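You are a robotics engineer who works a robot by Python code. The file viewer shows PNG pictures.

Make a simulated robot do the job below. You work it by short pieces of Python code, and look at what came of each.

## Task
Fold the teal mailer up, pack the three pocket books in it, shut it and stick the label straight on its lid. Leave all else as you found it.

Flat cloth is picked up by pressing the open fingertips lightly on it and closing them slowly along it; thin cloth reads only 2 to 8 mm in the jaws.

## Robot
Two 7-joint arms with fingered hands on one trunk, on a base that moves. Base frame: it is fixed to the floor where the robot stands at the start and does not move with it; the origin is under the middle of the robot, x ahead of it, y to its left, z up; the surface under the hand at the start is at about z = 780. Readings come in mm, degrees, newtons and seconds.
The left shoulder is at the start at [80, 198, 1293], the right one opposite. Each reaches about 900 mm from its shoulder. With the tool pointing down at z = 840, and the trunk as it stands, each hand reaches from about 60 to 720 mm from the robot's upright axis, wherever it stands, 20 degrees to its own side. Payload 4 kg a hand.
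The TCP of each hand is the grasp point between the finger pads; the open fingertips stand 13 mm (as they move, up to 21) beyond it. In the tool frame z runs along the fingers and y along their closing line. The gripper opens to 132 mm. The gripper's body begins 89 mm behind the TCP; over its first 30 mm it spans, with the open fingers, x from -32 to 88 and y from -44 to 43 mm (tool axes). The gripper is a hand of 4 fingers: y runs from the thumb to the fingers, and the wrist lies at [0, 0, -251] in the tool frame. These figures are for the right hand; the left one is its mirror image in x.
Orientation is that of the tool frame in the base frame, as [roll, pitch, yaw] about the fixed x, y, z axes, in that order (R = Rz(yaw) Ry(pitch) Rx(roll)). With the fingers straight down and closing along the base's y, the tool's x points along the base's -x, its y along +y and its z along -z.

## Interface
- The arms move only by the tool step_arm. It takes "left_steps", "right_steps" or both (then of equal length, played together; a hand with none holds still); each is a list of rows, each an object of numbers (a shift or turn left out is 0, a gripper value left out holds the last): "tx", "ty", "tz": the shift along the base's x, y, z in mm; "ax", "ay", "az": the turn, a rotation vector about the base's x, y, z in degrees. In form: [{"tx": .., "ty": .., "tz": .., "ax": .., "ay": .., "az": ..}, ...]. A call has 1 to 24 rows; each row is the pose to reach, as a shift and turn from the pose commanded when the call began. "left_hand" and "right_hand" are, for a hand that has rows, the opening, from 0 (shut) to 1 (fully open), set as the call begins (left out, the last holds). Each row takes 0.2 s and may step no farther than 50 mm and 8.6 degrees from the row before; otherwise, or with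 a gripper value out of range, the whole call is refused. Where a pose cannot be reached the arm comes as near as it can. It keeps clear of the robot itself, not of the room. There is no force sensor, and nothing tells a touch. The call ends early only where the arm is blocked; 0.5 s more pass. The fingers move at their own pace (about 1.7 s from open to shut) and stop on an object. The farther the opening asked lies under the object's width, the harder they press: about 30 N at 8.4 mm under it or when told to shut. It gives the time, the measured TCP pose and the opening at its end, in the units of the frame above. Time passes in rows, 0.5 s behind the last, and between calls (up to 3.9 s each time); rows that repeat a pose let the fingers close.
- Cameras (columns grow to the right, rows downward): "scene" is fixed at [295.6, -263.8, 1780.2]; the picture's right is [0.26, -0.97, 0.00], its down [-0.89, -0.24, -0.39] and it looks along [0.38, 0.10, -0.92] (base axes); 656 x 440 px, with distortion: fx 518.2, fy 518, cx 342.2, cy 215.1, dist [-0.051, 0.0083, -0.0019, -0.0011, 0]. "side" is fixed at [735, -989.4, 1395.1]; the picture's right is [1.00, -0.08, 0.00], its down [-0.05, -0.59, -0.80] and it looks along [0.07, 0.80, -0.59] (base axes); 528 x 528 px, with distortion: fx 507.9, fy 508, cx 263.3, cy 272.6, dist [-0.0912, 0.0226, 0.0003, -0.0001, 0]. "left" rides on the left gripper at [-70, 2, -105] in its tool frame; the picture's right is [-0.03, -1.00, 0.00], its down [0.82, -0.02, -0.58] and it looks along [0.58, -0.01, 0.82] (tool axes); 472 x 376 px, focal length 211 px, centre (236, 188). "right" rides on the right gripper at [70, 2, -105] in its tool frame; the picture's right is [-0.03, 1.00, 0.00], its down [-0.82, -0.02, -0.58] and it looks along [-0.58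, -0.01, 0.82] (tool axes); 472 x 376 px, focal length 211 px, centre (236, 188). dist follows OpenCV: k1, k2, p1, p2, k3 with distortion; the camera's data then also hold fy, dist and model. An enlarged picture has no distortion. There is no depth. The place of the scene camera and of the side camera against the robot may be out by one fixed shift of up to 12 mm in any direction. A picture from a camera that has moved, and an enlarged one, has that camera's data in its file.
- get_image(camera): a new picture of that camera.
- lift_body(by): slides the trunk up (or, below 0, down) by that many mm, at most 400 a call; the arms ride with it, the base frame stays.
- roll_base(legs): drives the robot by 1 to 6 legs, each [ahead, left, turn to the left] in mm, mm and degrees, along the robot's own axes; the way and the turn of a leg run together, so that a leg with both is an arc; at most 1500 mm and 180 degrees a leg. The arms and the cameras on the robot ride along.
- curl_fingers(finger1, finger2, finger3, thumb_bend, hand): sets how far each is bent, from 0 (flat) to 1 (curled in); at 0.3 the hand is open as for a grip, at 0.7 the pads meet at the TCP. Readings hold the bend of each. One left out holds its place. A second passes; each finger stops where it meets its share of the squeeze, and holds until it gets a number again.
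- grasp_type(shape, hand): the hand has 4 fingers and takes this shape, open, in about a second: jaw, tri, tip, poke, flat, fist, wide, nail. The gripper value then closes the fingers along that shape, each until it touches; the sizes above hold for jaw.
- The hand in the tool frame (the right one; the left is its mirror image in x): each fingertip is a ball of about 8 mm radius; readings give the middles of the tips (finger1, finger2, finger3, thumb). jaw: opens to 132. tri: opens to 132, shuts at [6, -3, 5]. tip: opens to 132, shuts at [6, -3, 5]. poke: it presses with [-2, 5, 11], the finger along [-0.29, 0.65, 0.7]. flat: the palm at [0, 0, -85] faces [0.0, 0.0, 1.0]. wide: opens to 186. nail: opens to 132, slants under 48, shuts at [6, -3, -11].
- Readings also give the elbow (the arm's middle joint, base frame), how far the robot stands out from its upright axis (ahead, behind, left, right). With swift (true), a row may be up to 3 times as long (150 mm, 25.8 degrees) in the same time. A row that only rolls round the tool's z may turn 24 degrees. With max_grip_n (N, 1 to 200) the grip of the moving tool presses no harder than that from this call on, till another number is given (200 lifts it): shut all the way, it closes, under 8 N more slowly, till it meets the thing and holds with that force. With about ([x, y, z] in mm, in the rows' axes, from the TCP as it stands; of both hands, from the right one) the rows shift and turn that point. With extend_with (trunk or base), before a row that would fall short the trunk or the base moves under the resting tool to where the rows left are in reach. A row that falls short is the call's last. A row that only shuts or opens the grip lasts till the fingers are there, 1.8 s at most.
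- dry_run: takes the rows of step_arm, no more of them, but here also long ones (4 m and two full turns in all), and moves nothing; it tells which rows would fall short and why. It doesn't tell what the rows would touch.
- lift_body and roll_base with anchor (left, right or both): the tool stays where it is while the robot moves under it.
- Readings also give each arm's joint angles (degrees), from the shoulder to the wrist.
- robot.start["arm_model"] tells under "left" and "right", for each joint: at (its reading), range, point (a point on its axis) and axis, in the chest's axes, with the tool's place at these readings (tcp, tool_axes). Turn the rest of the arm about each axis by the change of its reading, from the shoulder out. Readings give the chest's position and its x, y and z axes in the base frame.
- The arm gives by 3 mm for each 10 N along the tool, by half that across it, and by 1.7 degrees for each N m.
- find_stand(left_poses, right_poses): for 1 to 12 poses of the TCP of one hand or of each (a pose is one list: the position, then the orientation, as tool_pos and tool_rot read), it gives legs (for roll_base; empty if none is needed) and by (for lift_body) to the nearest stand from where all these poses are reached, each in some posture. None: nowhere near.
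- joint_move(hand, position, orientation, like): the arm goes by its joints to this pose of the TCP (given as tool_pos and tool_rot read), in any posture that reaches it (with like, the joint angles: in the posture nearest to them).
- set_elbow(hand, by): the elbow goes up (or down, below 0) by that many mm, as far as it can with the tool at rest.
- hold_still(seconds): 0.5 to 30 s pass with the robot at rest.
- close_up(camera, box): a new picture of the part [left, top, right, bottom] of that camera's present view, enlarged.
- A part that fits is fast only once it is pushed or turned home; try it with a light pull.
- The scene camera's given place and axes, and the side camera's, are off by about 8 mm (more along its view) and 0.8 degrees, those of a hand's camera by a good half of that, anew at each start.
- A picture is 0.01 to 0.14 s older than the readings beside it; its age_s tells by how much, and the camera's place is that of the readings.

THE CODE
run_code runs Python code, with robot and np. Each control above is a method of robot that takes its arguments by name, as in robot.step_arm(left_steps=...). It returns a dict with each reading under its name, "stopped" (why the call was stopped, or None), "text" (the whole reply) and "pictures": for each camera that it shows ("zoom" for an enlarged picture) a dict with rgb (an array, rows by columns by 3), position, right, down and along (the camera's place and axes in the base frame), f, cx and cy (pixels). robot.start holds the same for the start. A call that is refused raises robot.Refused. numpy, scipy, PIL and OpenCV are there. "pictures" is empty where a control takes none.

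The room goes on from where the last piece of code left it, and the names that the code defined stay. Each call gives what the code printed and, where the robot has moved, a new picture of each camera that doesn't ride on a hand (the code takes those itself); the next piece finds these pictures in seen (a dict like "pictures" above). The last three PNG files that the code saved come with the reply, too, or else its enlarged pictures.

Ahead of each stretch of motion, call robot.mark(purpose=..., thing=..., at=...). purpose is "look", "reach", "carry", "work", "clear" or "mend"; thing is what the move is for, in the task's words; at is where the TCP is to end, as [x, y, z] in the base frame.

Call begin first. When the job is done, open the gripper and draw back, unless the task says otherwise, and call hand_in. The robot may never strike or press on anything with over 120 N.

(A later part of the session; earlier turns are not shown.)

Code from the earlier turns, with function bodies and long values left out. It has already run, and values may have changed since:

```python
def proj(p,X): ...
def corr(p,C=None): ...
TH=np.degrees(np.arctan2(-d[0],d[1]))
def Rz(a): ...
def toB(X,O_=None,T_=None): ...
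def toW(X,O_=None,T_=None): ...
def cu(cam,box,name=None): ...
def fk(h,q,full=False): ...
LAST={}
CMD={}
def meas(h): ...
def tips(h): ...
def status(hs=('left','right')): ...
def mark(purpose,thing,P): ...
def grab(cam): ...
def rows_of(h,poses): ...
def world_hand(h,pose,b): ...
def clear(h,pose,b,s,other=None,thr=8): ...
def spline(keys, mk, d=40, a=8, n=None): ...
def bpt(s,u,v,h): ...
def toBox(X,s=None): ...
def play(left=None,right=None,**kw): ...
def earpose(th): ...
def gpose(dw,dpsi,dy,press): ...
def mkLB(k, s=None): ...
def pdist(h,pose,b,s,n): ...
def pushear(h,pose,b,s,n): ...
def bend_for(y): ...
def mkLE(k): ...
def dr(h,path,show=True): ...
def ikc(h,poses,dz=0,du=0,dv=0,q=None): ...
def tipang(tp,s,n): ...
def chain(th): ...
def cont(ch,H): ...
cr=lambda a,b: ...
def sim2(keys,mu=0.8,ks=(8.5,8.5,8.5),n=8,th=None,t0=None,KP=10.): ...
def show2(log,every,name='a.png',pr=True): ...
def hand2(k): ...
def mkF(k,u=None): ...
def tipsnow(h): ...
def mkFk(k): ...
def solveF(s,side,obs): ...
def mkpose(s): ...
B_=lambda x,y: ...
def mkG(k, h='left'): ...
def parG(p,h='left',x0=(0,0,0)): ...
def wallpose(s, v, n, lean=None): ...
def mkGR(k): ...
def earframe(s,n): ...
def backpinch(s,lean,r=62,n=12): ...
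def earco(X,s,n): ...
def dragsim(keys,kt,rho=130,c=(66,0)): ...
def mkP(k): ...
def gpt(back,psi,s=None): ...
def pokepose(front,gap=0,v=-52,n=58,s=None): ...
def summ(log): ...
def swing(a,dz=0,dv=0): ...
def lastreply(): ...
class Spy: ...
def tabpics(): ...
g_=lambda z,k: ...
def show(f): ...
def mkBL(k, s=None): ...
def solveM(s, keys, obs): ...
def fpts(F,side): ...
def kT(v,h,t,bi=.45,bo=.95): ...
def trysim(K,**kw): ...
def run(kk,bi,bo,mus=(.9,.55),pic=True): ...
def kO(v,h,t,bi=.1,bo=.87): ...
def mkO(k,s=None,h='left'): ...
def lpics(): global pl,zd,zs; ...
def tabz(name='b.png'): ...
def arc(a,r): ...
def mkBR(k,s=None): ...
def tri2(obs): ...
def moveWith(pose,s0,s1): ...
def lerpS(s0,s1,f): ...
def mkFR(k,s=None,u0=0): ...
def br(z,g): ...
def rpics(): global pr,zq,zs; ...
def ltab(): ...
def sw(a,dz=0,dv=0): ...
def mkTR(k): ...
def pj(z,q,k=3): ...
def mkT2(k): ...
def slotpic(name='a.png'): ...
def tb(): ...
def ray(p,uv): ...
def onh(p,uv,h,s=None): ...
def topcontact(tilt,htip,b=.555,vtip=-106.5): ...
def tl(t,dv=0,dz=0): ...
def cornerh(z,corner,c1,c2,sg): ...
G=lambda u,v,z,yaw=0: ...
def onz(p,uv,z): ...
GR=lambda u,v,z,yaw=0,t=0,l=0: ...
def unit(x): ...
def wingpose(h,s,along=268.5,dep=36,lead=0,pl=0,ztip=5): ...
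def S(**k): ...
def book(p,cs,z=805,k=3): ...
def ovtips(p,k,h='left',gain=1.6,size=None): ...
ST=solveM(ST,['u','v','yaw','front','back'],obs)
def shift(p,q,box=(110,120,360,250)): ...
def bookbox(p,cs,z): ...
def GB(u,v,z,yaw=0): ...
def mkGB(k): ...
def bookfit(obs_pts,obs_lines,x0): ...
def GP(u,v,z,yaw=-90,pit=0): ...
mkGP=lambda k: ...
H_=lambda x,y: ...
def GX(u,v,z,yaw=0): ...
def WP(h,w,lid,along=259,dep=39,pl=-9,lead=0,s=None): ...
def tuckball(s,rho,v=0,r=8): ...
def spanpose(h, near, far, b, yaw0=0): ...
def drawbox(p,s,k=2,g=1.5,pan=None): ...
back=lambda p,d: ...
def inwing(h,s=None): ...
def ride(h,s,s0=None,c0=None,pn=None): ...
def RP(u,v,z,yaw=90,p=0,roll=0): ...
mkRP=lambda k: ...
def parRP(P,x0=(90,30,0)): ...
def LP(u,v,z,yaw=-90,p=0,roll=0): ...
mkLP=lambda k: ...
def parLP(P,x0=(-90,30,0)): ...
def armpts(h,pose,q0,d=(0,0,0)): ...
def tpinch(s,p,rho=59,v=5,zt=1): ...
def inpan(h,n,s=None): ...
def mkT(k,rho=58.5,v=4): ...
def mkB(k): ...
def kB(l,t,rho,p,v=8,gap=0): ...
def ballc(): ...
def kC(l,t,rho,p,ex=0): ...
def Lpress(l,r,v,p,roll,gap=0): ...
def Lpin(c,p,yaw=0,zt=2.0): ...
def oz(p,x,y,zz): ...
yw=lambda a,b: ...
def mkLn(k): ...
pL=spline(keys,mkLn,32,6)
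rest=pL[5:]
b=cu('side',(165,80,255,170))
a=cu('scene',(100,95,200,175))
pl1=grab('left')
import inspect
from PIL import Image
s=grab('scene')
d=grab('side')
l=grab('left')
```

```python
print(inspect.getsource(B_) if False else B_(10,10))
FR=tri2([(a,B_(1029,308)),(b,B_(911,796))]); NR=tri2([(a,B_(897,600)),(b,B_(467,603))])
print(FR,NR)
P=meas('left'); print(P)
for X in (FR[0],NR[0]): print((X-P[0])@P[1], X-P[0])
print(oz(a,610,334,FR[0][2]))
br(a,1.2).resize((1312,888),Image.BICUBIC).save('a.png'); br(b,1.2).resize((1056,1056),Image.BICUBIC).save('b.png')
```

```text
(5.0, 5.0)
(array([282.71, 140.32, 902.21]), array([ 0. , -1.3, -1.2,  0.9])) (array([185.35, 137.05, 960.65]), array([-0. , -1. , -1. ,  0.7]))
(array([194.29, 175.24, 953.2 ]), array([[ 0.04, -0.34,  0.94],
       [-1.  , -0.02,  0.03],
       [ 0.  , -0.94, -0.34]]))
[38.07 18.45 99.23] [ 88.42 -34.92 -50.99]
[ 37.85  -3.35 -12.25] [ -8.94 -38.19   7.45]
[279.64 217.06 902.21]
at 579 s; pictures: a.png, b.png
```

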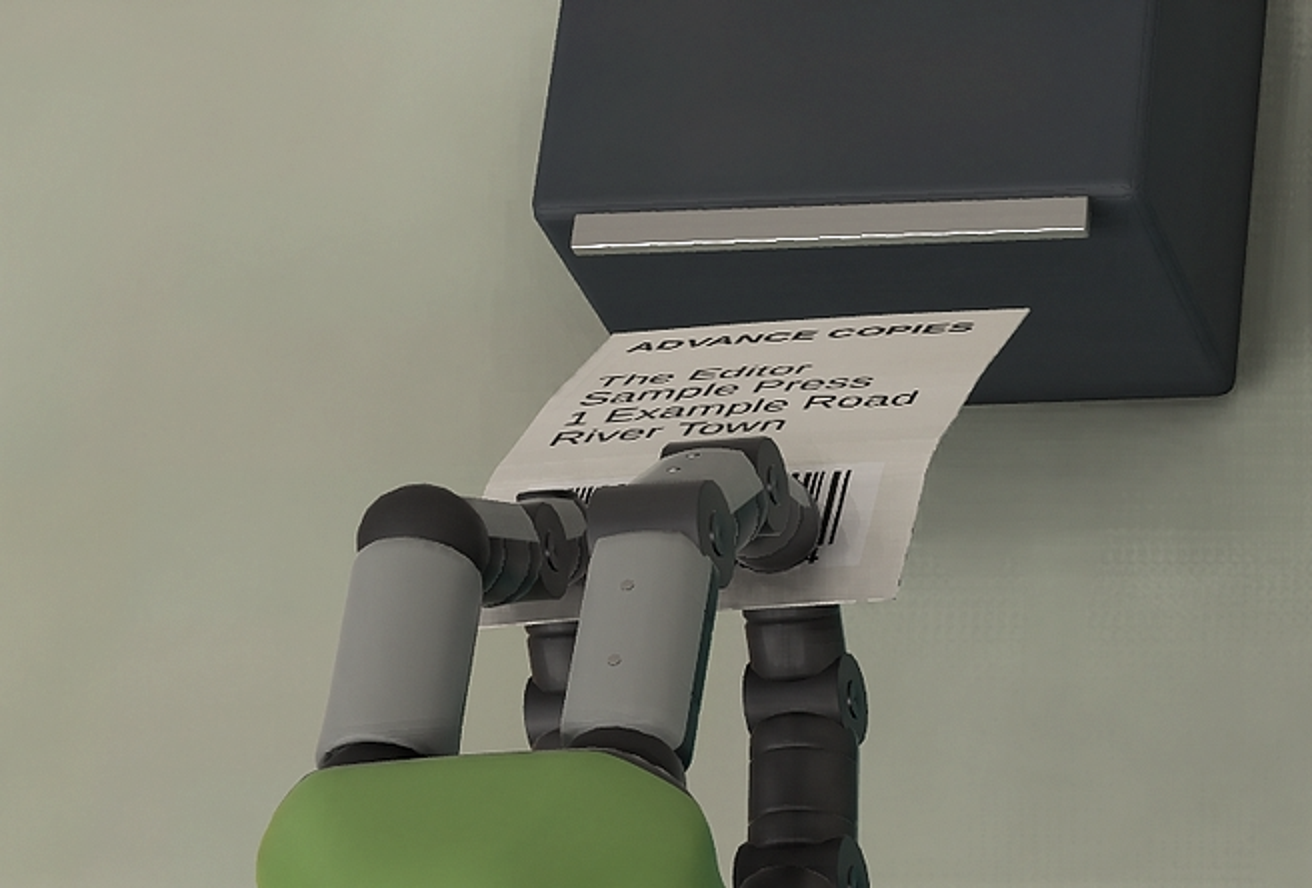

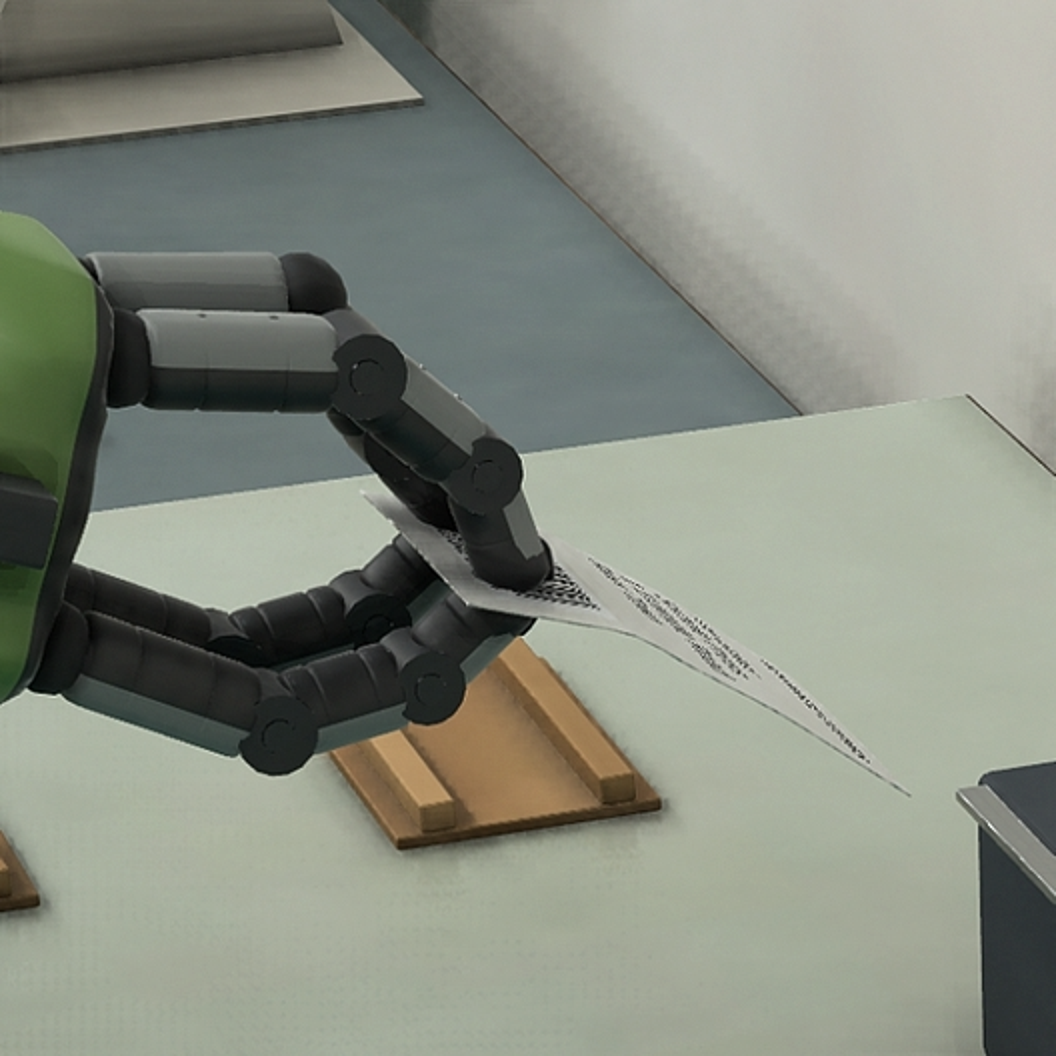

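```python
c0=CMD['left']; print(c0[0])
T=bpt(ST,-31,-20.4,0); print(T)
pin0=c0[0]+c0[1]@[0,0,2]
keys=[[pin0[0],pin0[1],pin0[2],70,2.2],[80,146,952,70,5.5],[-10,124,942,70,7.2],[T[0]+2.5,T[1]+0.5,925,70,7.6]]
carry=spline(keys,mkLn,d=32)
for p in carry: print(p[0].round(1))
dr('left',carry)
bl=[0.73,0.73,0.71,0.69]
for z,pp,uu in [(909,70,-31),(900,70,-35),(892,70,-38),(888,70,-38),(888,60,-38),(884,55,-38),(880,50,-38)]:
    T2=bpt(ST,uu,-20.4,0); P=Lpin((T2[0],T2[1],z),pp,7.6)
    print(z,pp,uu,clear('left',P,bl,ST,thr=12))
```

```text
[197.51 176.03 954.29]
[-53.93 115.48 783.  ]
[169.3 168.8 954.2]
[141.1 161.6 953.9]
[112.8 154.5 953.4]
[ 84.6 147.4 952.8]
[ 56.4 140.3 951.6]
[ 28.3 133.2 949. ]
[  0.2 126.4 944.9]
[-27.4 120.6 938.1]
[-53.3 115.7 925.7]
9 every row is in reach
909 70 -31 []
900 70 -35 [('front', 'f0_0', 7.2)]
892 70 -38 [('front', 'f0_1', 0.6), ('lid', 'f0_1', 5.4), ('tuck', 'f0_1', 6.8)]
888 70 -38 [('front', 'f1_1', -3.4), ('lid', 'f0_1', 1.5), ('tuck', 'f0_1', 2.8)]
888 60 -38 [('front', 'f1_1', 4.9), ('lid', 'f0_1', 7.8), ('tuck', 'f0_1', 9.5)]
884 55 -38 [('front', 'f0_1', 4.6), ('lid', 'f0_1', 5.8), ('tuck', 'f0_1', 8.4)]
880 50 -38 [('front', 'f0_1', 3.9), ('lid', 'f0_1', 3.8), ('tuck', 'f0_1', 7.0)]
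at 579 s; pictures: scene, side
```

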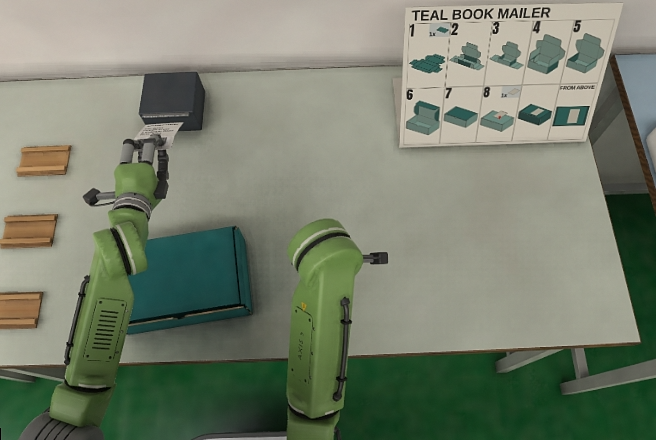

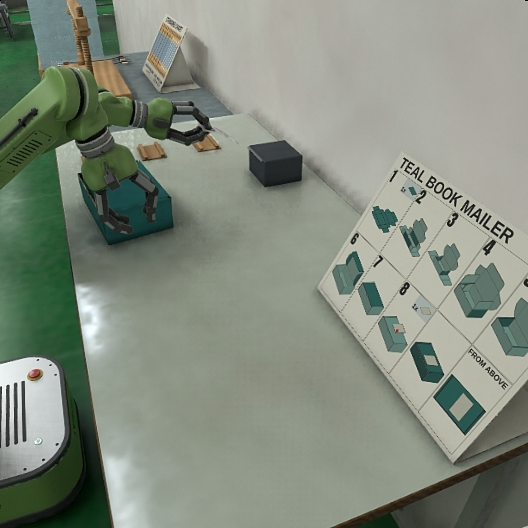

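```python
mark('carry','label',carry[-1][0])
play(left=carry)
status(['left'])
sc=grab('scene')
pc=corr(sc); uv=proj(pc,toW(bpt(ST,0,0,75))); print(uv)
x,y=uv
a=cu('scene',[x-90,y-61,x+90,y+61])
br(a,1.4).resize((1312,888),Image.BICUBIC).save('a.png')
l=grab('left'); br(l,1.3).resize((944,752),Image.BICUBIC).save('l.png')
r_=grab('right'); br(r_,1.3).resize((944,752),Image.BICUBIC).save('r.png')
```

```text
left P [-53.6 117.  925.5] err [-0.3  1.3 -0.2] roterr [-0.2 -0.1 -0.1] gap 3.7 bend [0.73, 0.73, 0.71, 0.69] 
  q [-52.8, -27.4, 27.9, 109.7, 96.0, 84.6, 35.1] 
  tips [[-53.7, 134.4, 921.6], [-50.0, 98.8, 921.4], [-45.5, 99.5, 931.0], [-51.4, 136.8, 931.3]]
t 581.7 chest [-524.5   95.3 1255.9]
[176.15 275.06]
at 582 s; pictures: scene, side, a.png, l.png, r.png
```

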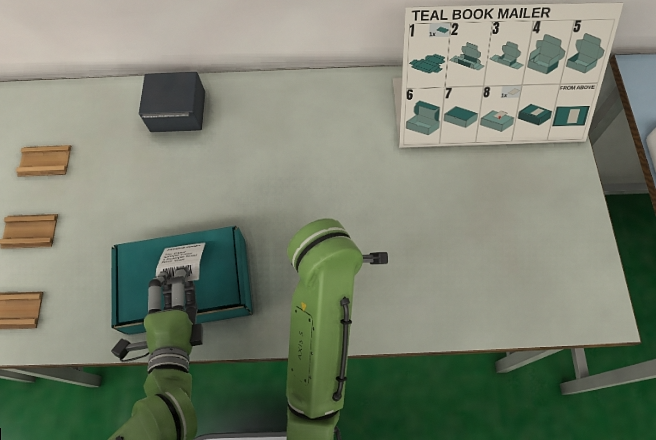

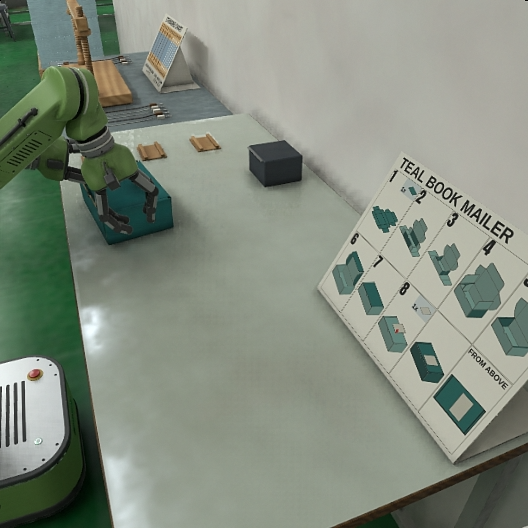

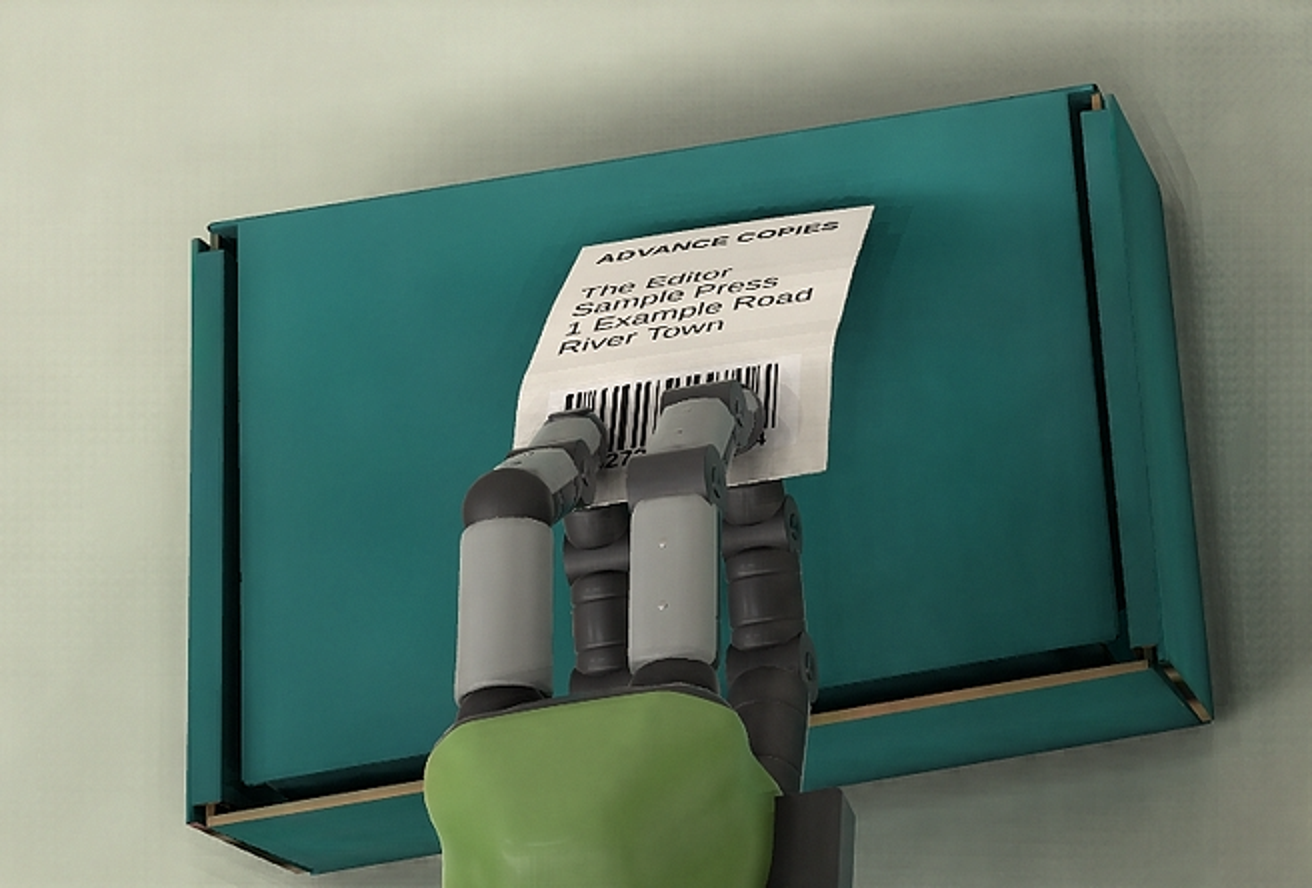

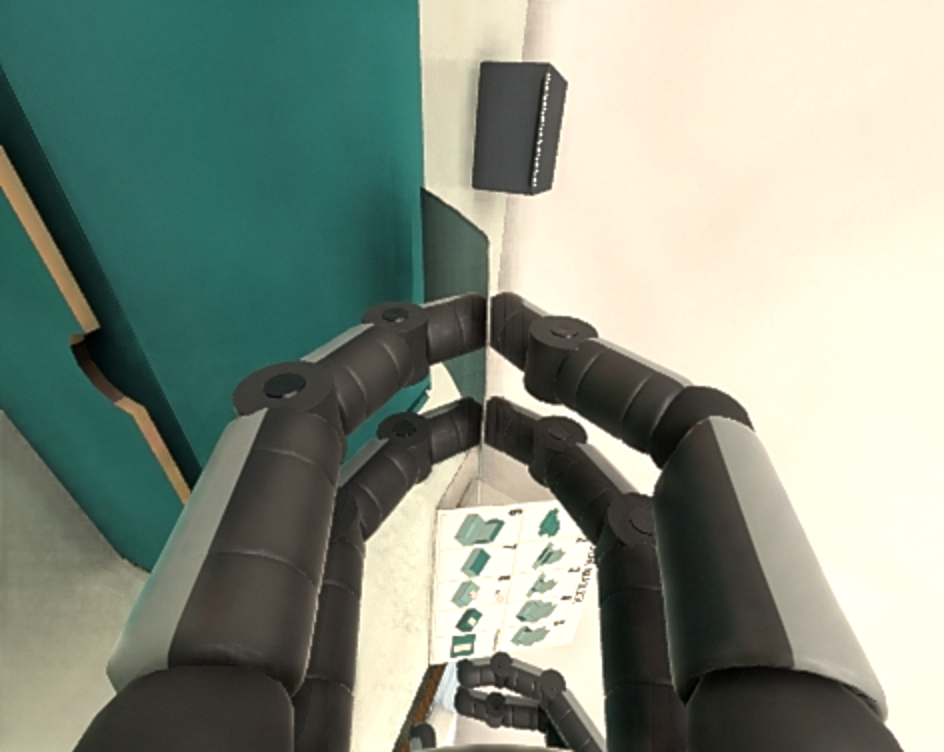

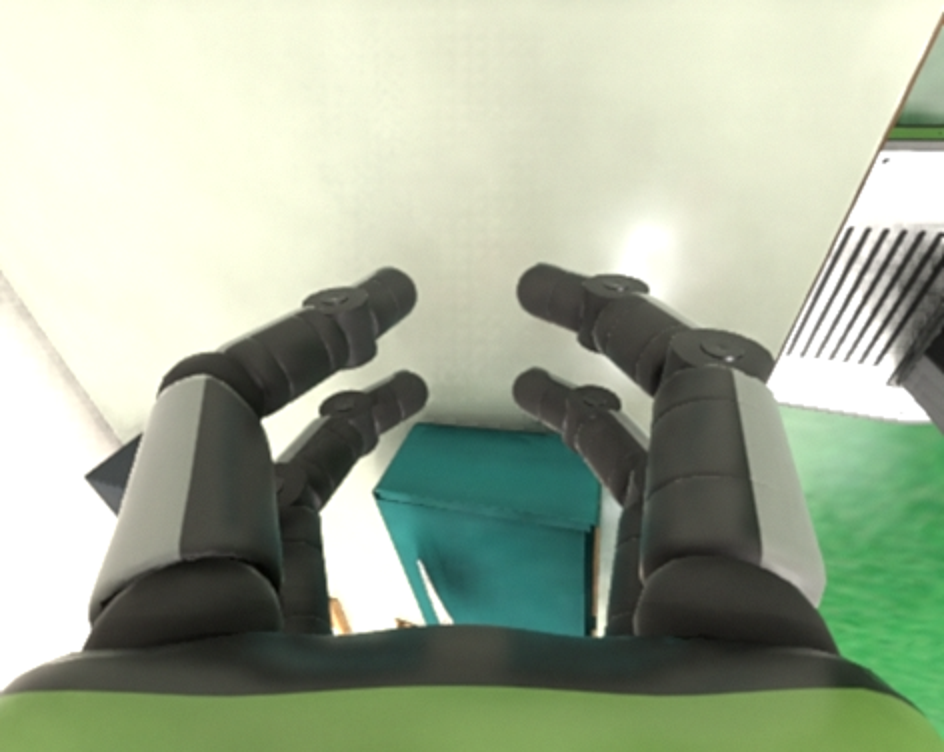

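```python
FR=tri2([(a,B_(874,205)),(r_,B_(418,560))]); FL=tri2([(a,B_(583,246)),(l,B_(421,187))])
print(FR,FL); print(toBox(FR[0]),toBox(FL[0]))
for z in (874,876):
    A=oz(a,874,205,z); Bq=oz(a,583,246,z); d=Bq-A; print(z,toBox(A),toBox(Bq),np.linalg.norm(d),np.degrees(np.arctan2(-d[0],d[1])))
N=oz(a,826,470,933); print(toBox(N))
cs={'BL':(211,224,859),'BR':(1097,85,859),'FL':(243,783,854),'FR':(1115,637,854),'BL2':(238,223,859),'BR2':(1067,92,859)}
C={k:oz(a,*v) for k,v in cs.items()}
for k in C: print(k,toBox(C[k]))
for p,q in (('BR','BL'),('FR','FL')):
    d=C[q]-C[p]; print(np.degrees(np.arctan2(-d[0],d[1])))
for p,q in (('FL','BL2'),('FR','BR2')):
    d=C[q]-C[p]; print(np.degrees(np.arctan2(d[1],d[0])))
sc=grab('scene')
card=cu('scene',[520,75,610,136]); br(card,1.3).resize((1312,888),Image.BICUBIC).save('card.png')
```

```text
(array([ 31.75,  85.64, 871.22]), array([-0. ,  0.1, -0.4, -0. ])) (array([ 24.53, 161.83, 866.82]), array([ 1.6,  0.7,  1.7, -2.4]))
[ 49.98 -61.31  88.22] [52.9  15.17 83.82]
874 [ 48.89 -61.95  91.  ] [50.43 13.8  91.  ] 75.76430927071425 6.436158043277399
876 [ 48.06 -62.4   93.  ] [49.59 13.19 93.  ] 75.59753522933269 6.436158043277441
[-41.18 -59.67 150.  ]
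BL [ 79.92 116.11  76.  ]
BR [  79.51 -120.23   76.  ]
FL [-71.16 109.1   71.  ]
FR [ -71.15 -110.74   71.  ]
BL2 [ 78.97 109.    76.  ]
BR2 [  78.86 -112.06   76.  ]
7.501853588185126
7.60185883094969
7.5653281338692215
7.094103341412361
at 582 s; pictures: card.png
```

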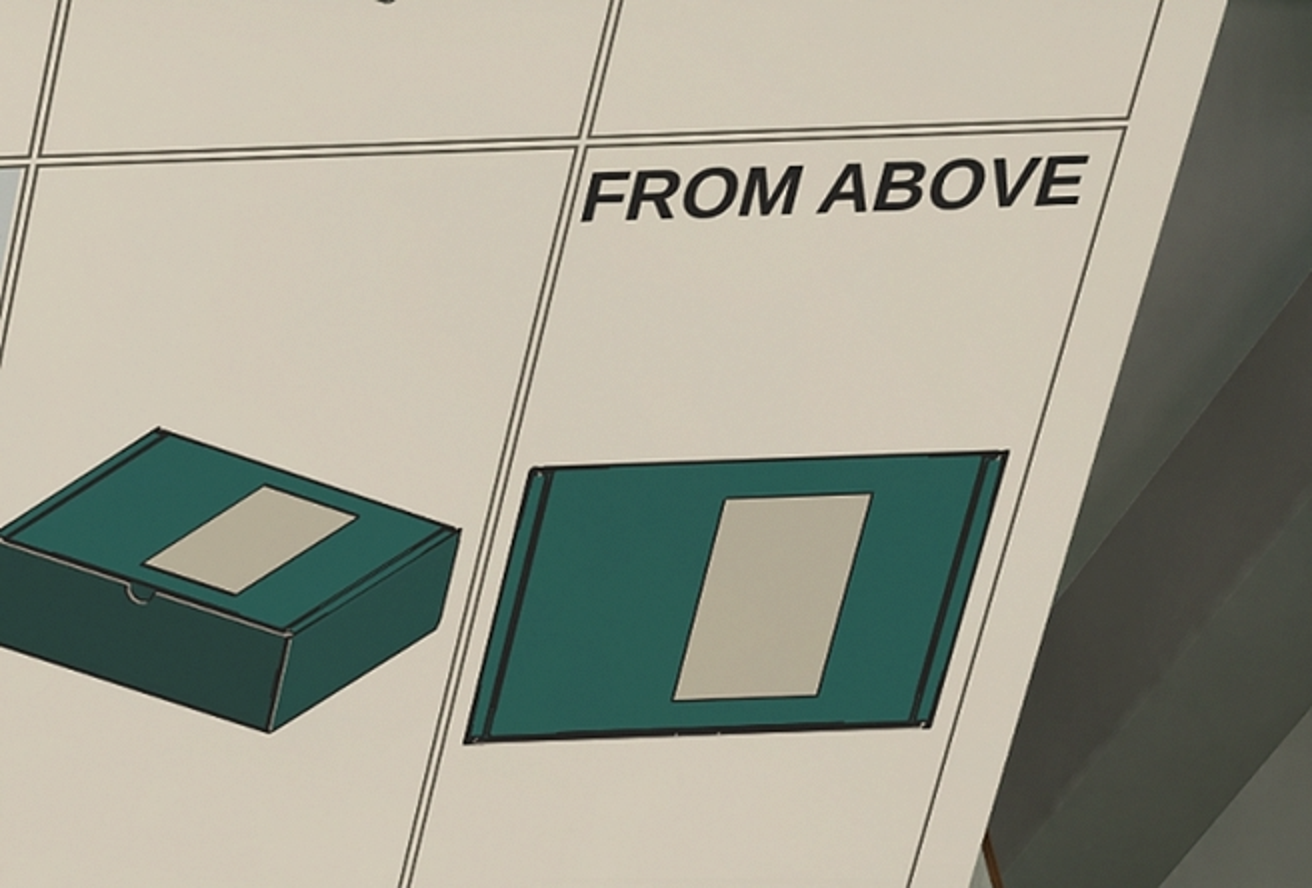

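```python
from scipy.optimize import minimize
Ls=38.5
def lidz(u): return 854+(u+71.3)*5/151.6
def shape(p,ztcp,kk=4.0,contact=True):
    a1=np.radians(90-p)
    # near edge: 11.5 behind TCP along the tool, 2 above the axis
    N=np.array([-11.3*np.cos(a1)+3*np.sin(a1),11.3*np.sin(a1)+3*np.cos(a1)])
    H1=N+Ls*np.array([np.cos(a1),-np.sin(a1)])
    def pts(x):
        H2=H1+Ls*np.array([np.cos(x[0]),-np.sin(x[0])]); E=H2+Ls*np.array([np.cos(x[1]),-np.sin(x[1])]); return H2,E
    def en(x):
        H2,E=pts(x); return 0.5*kk*((x[0]-a1)**2+(x[1]-x[0])**2)+((H1[1]+H2[1])/2+(H2[1]+E[1])/2)/Ls
    cons=[{'type':'ineq','fun':lambda x: ztcp+pts(x)[1][1]-lidz(58.5)},{'type':'ineq','fun':lambda x: ztcp+pts(x)[0][1]-lidz(20)}] if contact else []
    r=minimize(en,[0.3,0.2],constraints=cons,method='SLSQP'); H2,E=pts(r.x)
    return N,H1,H2,E,np.degrees(r.x)
print(shape(70,925.5,contact=False))
for z,p in [(916,70),(911,69),(906,67),(901,65),(896,62),(891,59),(887,56.5),(884,55),(882,52),(880,50)]:
    N,H1,H2,E,an=shape(p,z); u=58.5-E[0]
    T2=bpt(ST,u,-20.4,0); P=Lpin((T2[0],T2[1],z),p,8.4); P=(np.array([T2[0],T2[1],z]),P[1])
    print(z,p,round(u,1),an.round(1),(z+H1[1]).round(1),(z+H2[1]).round(1),clear('left',P,bl,ST,thr=9))
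print(toBox(meas('left')[0]),toBox(CMD['left'][0]))
```

```text
(array([-9.59,  6.68]), array([26.59, -6.48]), array([ 55.58, -31.82]), array([ 82.27, -59.56]), array([41.14, 46.11]))
916 70 -25.5 [39.7 43.8] 909.5 884.9 []
911 69 -29.9 [35.7 37.2] 904.1 881.6 []
906 67 -33.6 [32.  30.4] 898.1 877.7 []
901 65 -36.5 [28.5 23.9] 892.2 873.9 []
896 62 -38.6 [25.1 17. ] 885.9 869.5 []
891 59 -40.0 [21.9 10.4] 879.6 865.2 [('front', 'f1_1', 7.6)]
887 56.5 -40.5 [19.4  5.1] 874.5 861.7 [('front', 'f0_1', 5.3), ('lid', 'f1_1', 7.1)]
884 55 -40.7 [17.5  1.5] 870.9 859.3 [('front', 'f0_1', 3.2), ('lid', 'f1_1', 4.6), ('tuck', 'f0_1', 7.1)]
882 52 -40.3 [16.  -1.9] 867.6 857.0 [('front', 'f0_1', 3.2), ('lid', 'f1_1', 3.7), ('tuck', 'f0_1', 6.6)]
880 50 -40.4 [11.7 -1.9] 864.8 857.0 [('front', 'f0_1', 2.5), ('lid', 'f1_1', 2.5), ('tuck', 'f0_1', 5.6)]
[-30.43 -18.92 142.5 ] [-30.34 -20.24 142.68]
at 582 s; pictures: none, as the robot has not moved
```

```python
def LB(u,z,p,v=-20.4,yaw=8.4):
    T2=bpt(ST,u,v,0); return (np.array([T2[0],T2[1],z]),Lpin((0,0,0),p,yaw)[1])
lay=[LB(-26.5,917.5,70),LB(-29.5,911.5,69),LB(-33.4,906,67),LB(-36.4,901,65),LB(-38.6,895,61),LB(-40,889.5,57),LB(-40.4,885.3,53)]
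print([clear('left',P,bl,ST,thr=9) for P in lay[-2:]])
t=robot.dry_run(left_steps=rows_of('left',lay))['text'].split('\n')[0]; print(t)
if 'every row' in t:
    mark('carry','label',lay[-1][0])
    play(left=lay)
    status(['left'])
    a=cu('scene',[x-90,y-61,x+90,y+61])
    br(a,1.4).resize((1312,888),Image.BICUBIC).save('a.png')
    l=grab('left'); br(l,1.1).resize((944,752),Image.BICUBIC).save('l.png')
    r_=cu('right',[170,230,310,342]); br(r_,1.1).resize((944,752),Image.BICUBIC).save('r.png')
```

```text
[[('front', 'f0_1', 7.6)], [('front', 'f0_1', 5.8), ('lid', 'f1_1', 6.7)]]
every row is in reach
left P [-65.8 114.7 883. ] err [-2.5  0.5 -2.3] roterr [-0.2  0.1 -0. ] gap 3.7 bend [0.73, 0.73, 0.71, 0.69] 
  q [-49.0, -26.1, 32.7, 107.7, 107.2, 98.1, 21.2] 
  tips [[-67.4, 132.0, 878.6], [-63.2, 96.4, 878.8], [-56.1, 97.6, 886.6], [-62.5, 134.8, 887.1]]
t 583.5 chest [-524.1   95.  1255.9]
at 584 s; pictures: scene, side, a.png, l.png, r.png
```

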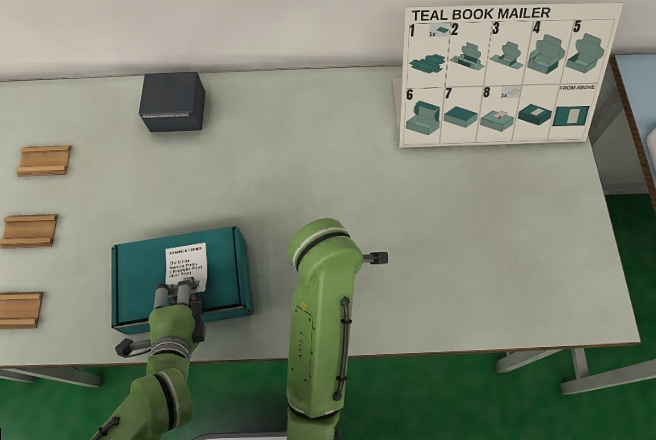

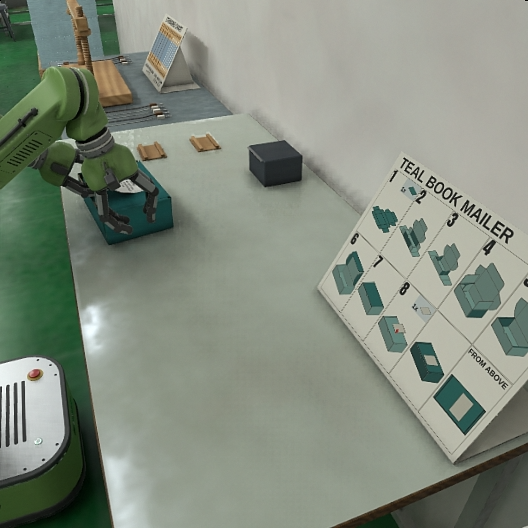

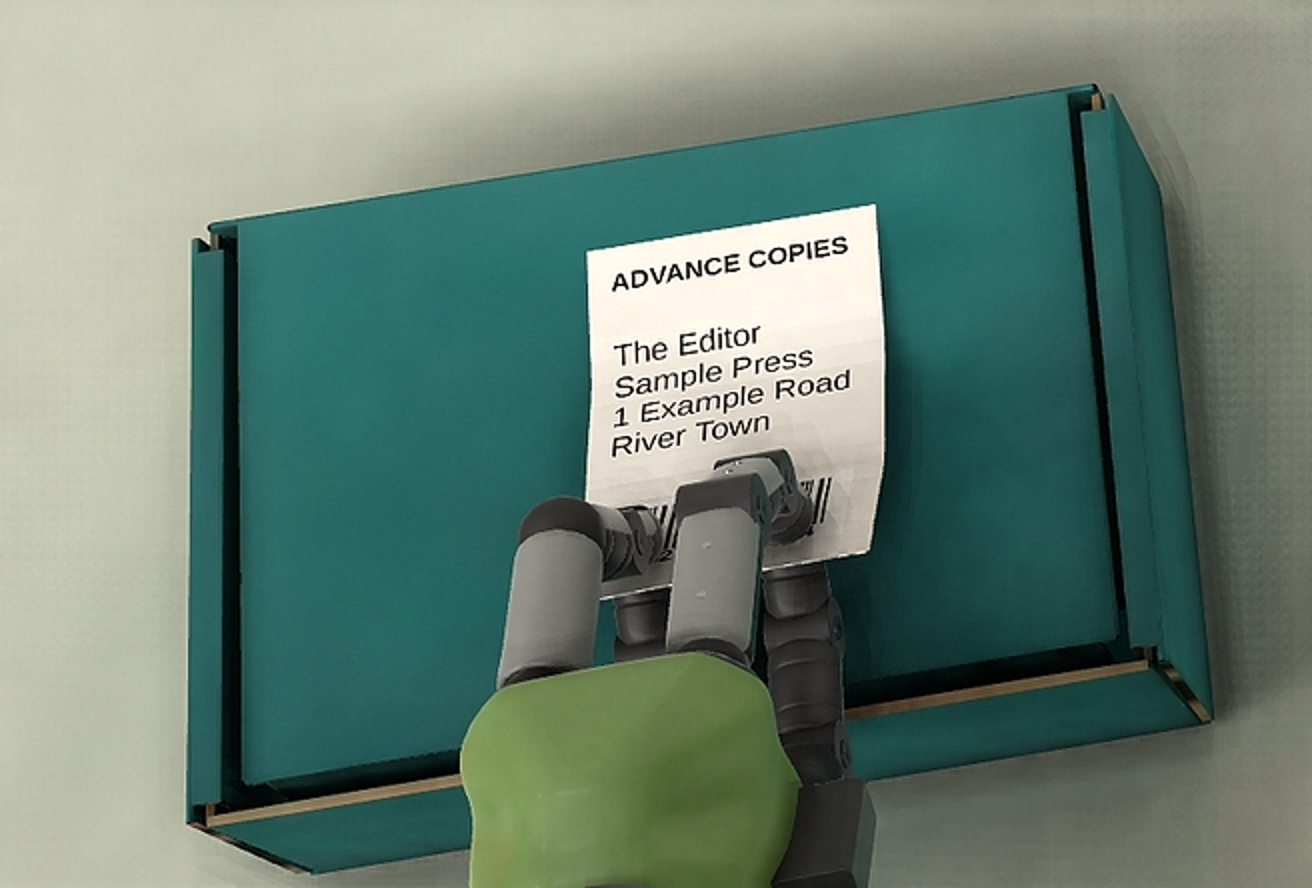

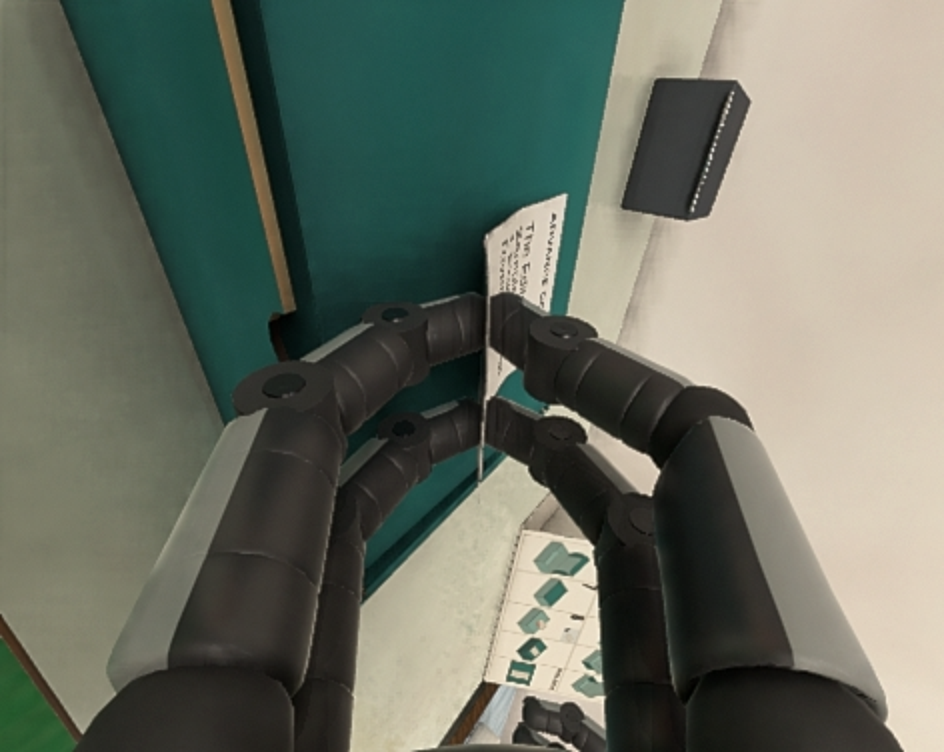

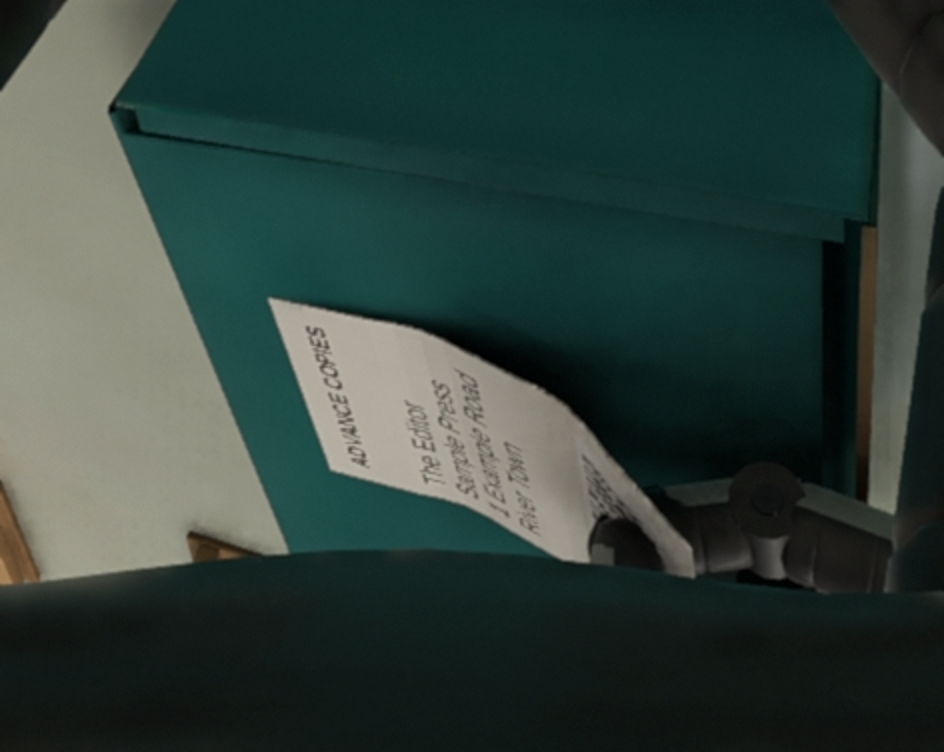

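```python
A=oz(a,876,204.5,858.5); Bq=oz(a,586.5,251,858.5); d=Bq-A; print(toBox(A),toBox(Bq),np.linalg.norm(d),np.degrees(np.arctan2(-d[0],d[1])))
print(tri2([(a,B_(876,204.5)),(r_,B_(268,297))]),tri2([(a,B_(586.5,251)),(r_,B_(330,470))]))
N=tri2([(a,B_(870,552)),(r_,B_(694,548))]); print(N,toBox(N[0]))
print(toBox(oz(a,885,340,857.5)),toBox(oz(a,591,385,857.5)))
print(parRP(CMD['right']))
Lp=meas('left')
for u,p in [(39,0),(39,8),(39,16),(34,0),(0,0)]:
    T2=bpt(ST,u,-20.4,0); P=RP(T2[0],T2[1],868,97.6,p)
    print(u,p,clear('right',P,[.66]*4,None,other=(Lp,bl),thr=60))
```

```text
[ 55.4 -59.   75.5] [55.34 17.7  75.5 ] 76.70395157451634 7.648772046336379
(array([ 35.48,  88.14, 860.38]), array([-0.1,  1.1, -1. , -0.1])) (array([ 25.22, 163.86, 860.64]), array([-0. ,  1.1, -1.1, -0. ]))
(array([-69.05,  73.64, 894.43]), array([ 0.2,  1.2, -0.9,  0.1])) [-51.52 -59.87 111.43]
[ 17.33 -58.71  74.5 ] [18.05 18.06 74.5 ]
(np.float64(-30.03425951520337), np.float64(-147.82097591189162), np.float64(921.6), np.float64(90.49623328549751), np.float64(16.69609019945264), np.float64(0.5425824554940982))
39 0 [('other:f3_1', 'f1_0', -20.7)]
39 8 [('other:f3_2', 'f1_0', -24.8)]
39 16 [('other:f3_2', 'f1_0', -27.8)]
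34 0 [('other:f3_1', 'f1_0', -25.6)]
0 0 [('other:f3_1', 'f1_0', -43.7)]
at 584 s; pictures: none, as the robot has not moved
```

```python
X,rr,lb=world_hand('right',(np.zeros(3),np.eye(3)),[.68]*4)
for n in sorted(set(lb)):
    i=[k for k in range(len(lb)) if lb[k]==n]; print(n,X[i[0]].round(0),X[i[-1]].round(0),rr[i[0]])
for u,yaw,p in [(39,97.6,0),(42,97.6,-8),(42,97.6,-14),(39,130,0),(39,150,0),(37,187.6,0),(37,7.6,0),(39,50,0)]:
    T2=bpt(ST,u,-20.4,0); P=RP(T2[0],T2[1],868,yaw,p)
    X1,r1,lb1=world_hand('right',P,[.68]*4); Y,r2,lb2=world_hand('left',Lp,bl); D=np.linalg.norm(X1[:,None]-Y[None],axis=2)-r1[:,None]-r2[None]; i,j=np.unravel_index(D.argmin(),D.shape)
    print(u,yaw,p,lb1[i],lb2[j],D[i,j].round(1))
    ikc('right',[P])
print(robot.start['arm_model']['right'])
```

```text
box [ -38.    0. -140.] [ -38.    0. -140.] 18.0
cam [  40.    2. -107.] [  72.    2. -107.] 8.0
f0_0 [ 18.  24. -88.] [ 18.  44. -40.] 11.0
f0_1 [ 18.  41. -32.] [18. 31. -8.] 10.25
f0_2 [18. 24. -4.] [18. 18.  1.] 9.0
f1_0 [-18.  24. -88.] [-18.  44. -40.] 11.0
f1_1 [-18.  41. -32.] [-18.  31.  -8.] 10.25
f1_2 [-18.  24.  -4.] [-18.  18.   1.] 9.0
f2_0 [-18. -24. -88.] [-18. -44. -40.] 11.0
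f2_1 [-18. -41. -32.] [-18. -31.  -8.] 10.25
f2_2 [-18. -24.  -4.] [-18. -18.   1.] 9.0
f3_0 [ 18. -24. -88.] [ 18. -44. -40.] 11.0
f3_1 [ 18. -41. -32.] [ 18. -31.  -8.] 10.25
f3_2 [ 18. -24.  -4.] [ 18. -18.   1.] 9.0
palm [ -17.  -29. -100.] [  17.   29. -154.] 15.0
tip0 [18. 11.  5.] [18. 11.  5.] 8.0
tip1 [-18.  11.   5.] [-18.  11.   5.] 8.0
tip2 [-18. -11.   5.] [-18. -11.   5.] 8.0
tip3 [ 18. -11.   5.] [ 18. -11.   5.] 8.0
wrist [   0.    0. -175.] [   0.    0. -251.] 42.0
39 97.6 0 f1_0 f3_1 5.9
  [ 15. 125. 868.] [-26.  13.  60.  31. 132. 131. -29.] 0.0 0.0 elbow [-258.  -10. 1079.]
42 97.6 -8 f1_0 f3_1 14.9
  [ 18. 125. 868.] [-25.  25.  51.  25. 131. 138. -35.] 0.0 0.0 elbow [-225.   -2. 1097.]
42 97.6 -14 f1_0 f3_1 20.4
  [ 18. 125. 868.] [-24.  34.  42.  22. 130. 142. -38.] 0.0 0.0 elbow [-203.    3. 1109.]
39 130 0 f1_0 f2_1 5.8
  [ 15. 125. 868.] [-26.  13.  60.  31. 132. 131. -62.] 0.0 0.0 elbow [-258.  -10. 1079.]
39 150 0 f1_0 f2_1 10.9
  [ 15. 125. 868.] [-26.  13.  60.  31. 132. 131. -82.] 0.0 0.0 elbow [-258.  -10. 1079.]
37 187.6 0 f2_0 f3_1 34.5
  [ 13. 124. 868.] [ -26.   12.   62.   29.  132.  131. -119.] 0.0 0.0 elbow [-260.  -11. 1081.]
37 7.6 0 cam f3_0 11.0
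  [ 13. 124. 868.] [-26.  13.  61.  31. 132. 131.  61.] 0.0 0.0 elbow [-260.  -11. 1079.]
39 50 0 f0_0 f3_1 7.0
  [ 15. 125. 868.] [-26.  13.  60.  31. 132. 131.  18.] 0.0 0.0 elbow [-258.  -10. 1079.]
{'at': [-14.87, -50.51, 93.95, 74.65, 105.86, 163.87, 30.73], 'range': [[-107.0, 107.0], [-66.0, 124.0], [-26.0, 95.0], [2.0, 147.0], [-164.0, 164.0], [-164.0, 164.0], [-172.0, 172.0]], 'point': [[78.9, -197.6, 100.2], [78.9, -197.6, 0.2], [-46.2, -230.9, -106.7], [90.7, -194.5, -203.8], [190.4, -168.1, -189.5], [367.2, -121.1, -91.6], [367.3, -121.1, -161.6]], 'axis': [[0.0008, 0.0001, -1.0], [0.2566, -0.9665, 0.0001], [0.2566, -0.9665, 0.0001], [0.2566, -0.9665, 0.0001], [0.8522, 0.2263, 0.4717], [0.7453, 0.4426, -0.4986], [0.0016, 0.0009, -1.0]], 'slides': [False, False, False, False, False, False, False], 'tcp': [367.6, -120.9, -343.0], 'tool_axes': [[-1.0, 0.0004, -0.0016], [0.0004, 1.0, 0.0009], [0.0016, 0.0009, -1.0]]}
at 584 s; pictures: none, as the robot has not moved
```

```python
qL=np.array(LAST['left_joint angles']); qR=np.array(LAST['right_joint angles'])
_,_,AL=armpts('left',Lp,qL)
c=toB(LAST['chest position']); Rc=Rz(TH).T@np.array(LAST['chest axes']).T
print((fk('left',qL,True)[2]@Rc.T+c).round(0))
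print(toB(LAST['left_elbow']) if 'left_elbow' in LAST else [k for k in LAST if 'elb' in k])
def RB(u,v,z,yaw=97.6,p=0,roll=0):
    T2=bpt(ST,u,v,0); return RP(T2[0],T2[1],z,yaw,p,roll)
for p,roll in [(0,0),(-8,0),(-8,8),(-8,15),(-8,25)]:
    P=RB(41,-20.4,868,97.6,p,roll)
    q,ep,AR=armpts('right',P,qR); D=np.linalg.norm(AL[:,None]-AR[None],axis=2); i,j=np.unravel_index(D.argmin(),D.shape)
    print(p,roll,q.round(0),D[i,j].round(0),AL[i].round(0),AR[j].round(0))
    if roll==0: print((fk('right',q,True)[2]@Rc.T+c).round(0))
k0=list(parRP(CMD['right']))
T2=bpt(ST,41,-20.4,0)
reachR=spline([k0,[-5,-30,925,93,7,0.3],[14,85,912,96.5,-4,0],[T2[0],T2[1]-4,888,97.6,-8,0],[T2[0],T2[1],876,97.6,-8,0]],mkRP,d=40)
for P in reachR: print(P[0].round(0),clear('right',P,[.66]*4,ST,other=(Lp,bl),thr=8))
print(robot.dry_run(right_steps=rows_of('right',reachR))['text'][:600])
```

```text
[[-445.  292. 1356.]
 [-445.  292. 1256.]
 [-493.  348. 1105.]
 [-457.  307.  943.]
 [-389.  228.  950.]
 [-265.   85. 1035.]
 [-210.   93.  993.]]
[-456.79  306.    944.5 ]
0 0 [-26.  14.  60.  31. 132. 131. -29.] 98.0 [-264.   86. 1035.] [-219.    9. 1075.]
[[-445. -103. 1356.]
 [-446. -103. 1256.]
 [-410.  -85. 1093.]
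 [-256.   -9. 1079.]
 [-163.   36. 1068.]
 [  17.  125. 1119.]
 [  18.  125. 1049.]]
-8 0 [-25.  24.  51.  25. 131. 138. -35.] 114.0 [-264.   86. 1035.] [-208.    6. 1093.]
[[-445. -103. 1356.]
 [-446. -103. 1256.]
 [-382.  -74. 1103.]
 [-226.   -2. 1096.]
 [-133.   40. 1079.]
 [  52.  125. 1117.]
 [  43.  125. 1048.]]
-8 8 [-21.  20.  52.  30. 139. 137. -36.] 120.0 [-264.   86. 1035.] [-213.  -13. 1079.]
-8 15 [-18.  18.  47.  41. 145. 139. -38.] 125.0 [-253.   88. 1026.] [-216.  -27. 1058.]
-8 25 [-14.  24.  24.  64. 151. 145. -43.] 137.0 [-209.   94.  992.] [-176.  -36. 1017.]
[ -22. -112.  924.] []
[-14. -76. 925.] []
[ -7. -40. 925.] []
[ -0.  -3. 924.] []
[  6.  33. 921.] []
[ 12.  69. 915.] [('other:f2_1', 'f1_1', -5.8)]
[ 16. 103. 904.] [('other:f2_1', 'f1_1', -3.3)]
[ 17. 125. 876.] [('lid', 'tip3', 1.1), ('other:f3_1', 'f1_0', -10.4)]
every row is in reach
right fingertips at the last pose, as now bent (base frame): [[515.0, 91.0, 876.0], [500.0, 124.0, 876.0], [539.0, 142.0, 870.0], [554.0, 109.0, 870.0]]
at 584 s; pictures: scene, side
```

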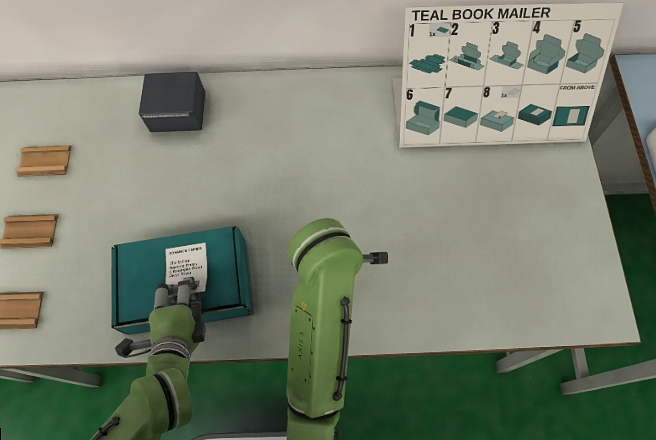

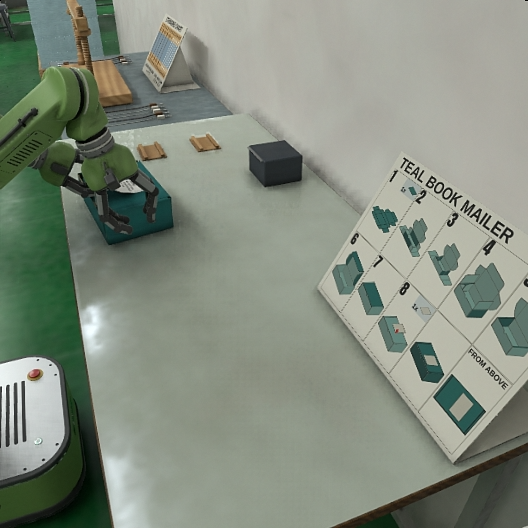

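```python
T2=bpt(ST,41,-20.4,0)
reachR=spline([k0,[-2,-30,925,93,5,0.3],[18,85,914,96.5,-6,0],[T2[0]+0.5,T2[1]-5,896,97.6,-9,0],[T2[0],T2[1],886,97.6,-9,0]],mkRP,d=38)
for P in reachR: print(P[0].round(0),clear('right',P,[.66]*4,ST,other=(Lp,bl),thr=8))
t=robot.dry_run(right_steps=rows_of('right',reachR))['text'].split('\n')[0]; print(t)
if 'every row' in t:
    mark('reach','label',reachR[-1][0])
    play(right=reachR,right_hand=0.06)
    status()
    print([toBox(t).round(1) for t in np.array(tips('right'))])
    d=cu('side',[60,140,190,270]); br(d,1.5).resize((1056,1056),Image.BICUBIC).save('d.png')
    l=grab('left'); br(l,1.1).resize((944,752),Image.BICUBIC).save('l.png')
    r_=grab('right'); br(r_,1.1).resize((944,752),Image.BICUBIC).save('r.png')
```

```text
[ -21. -113.  924.] []
[-12. -78. 925.] []
[ -5. -42. 925.] []
[  3.  -7. 925.] []
[ 11.  29. 922.] []
[ 17.  64. 918.] [('other:f2_1', 'f1_1', 1.7)]
[ 18.  99. 910.] [('other:f2_1', 'f1_1', -1.3)]
[ 17. 125. 886.] [('other:f3_1', 'f1_1', -6.7)]
every row is in reach
left P [-64.1 116.  884.4] err [-0.9  1.8 -0.9] roterr [-0.2 -0.   0.2] gap 3.7 bend [0.73, 0.73, 0.71, 0.69] 
  q [-49.0, -24.2, 29.1, 109.8, 106.9, 98.6, 20.8] 
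  tips [[-65.8, 133.2, 880.0], [-61.5, 97.7, 880.2], [-55.5, 98.8, 887.3], [-60.9, 136.0, 888.6]]
right P [ 16.6 127.6 884.8] err [-0.8  2.6 -1.2] roterr [-0.2 -0.1 -0.2] gap 7.2 bend [0.68, 0.68, 0.68, 0.67] 
  q [-24.7, 24.7, 52.7, 25.3, 127.4, 143.1, -38.1] 
  tips [[6.6, 107.9, 882.0], [1.2, 143.6, 881.9], [25.9, 147.7, 878.5], [29.9, 110.8, 878.0]]
t 586.2 chest [-522.4   96.2 1258.3]
[array([ 28. , -35.9,  99. ]), array([27.4,  0.2, 98.9]), array([52.4,  0.9, 95.5]), array([ 51.5, -36.1,  95. ])]
at 586 s; pictures: scene, side, d.png, l.png, r.png
```

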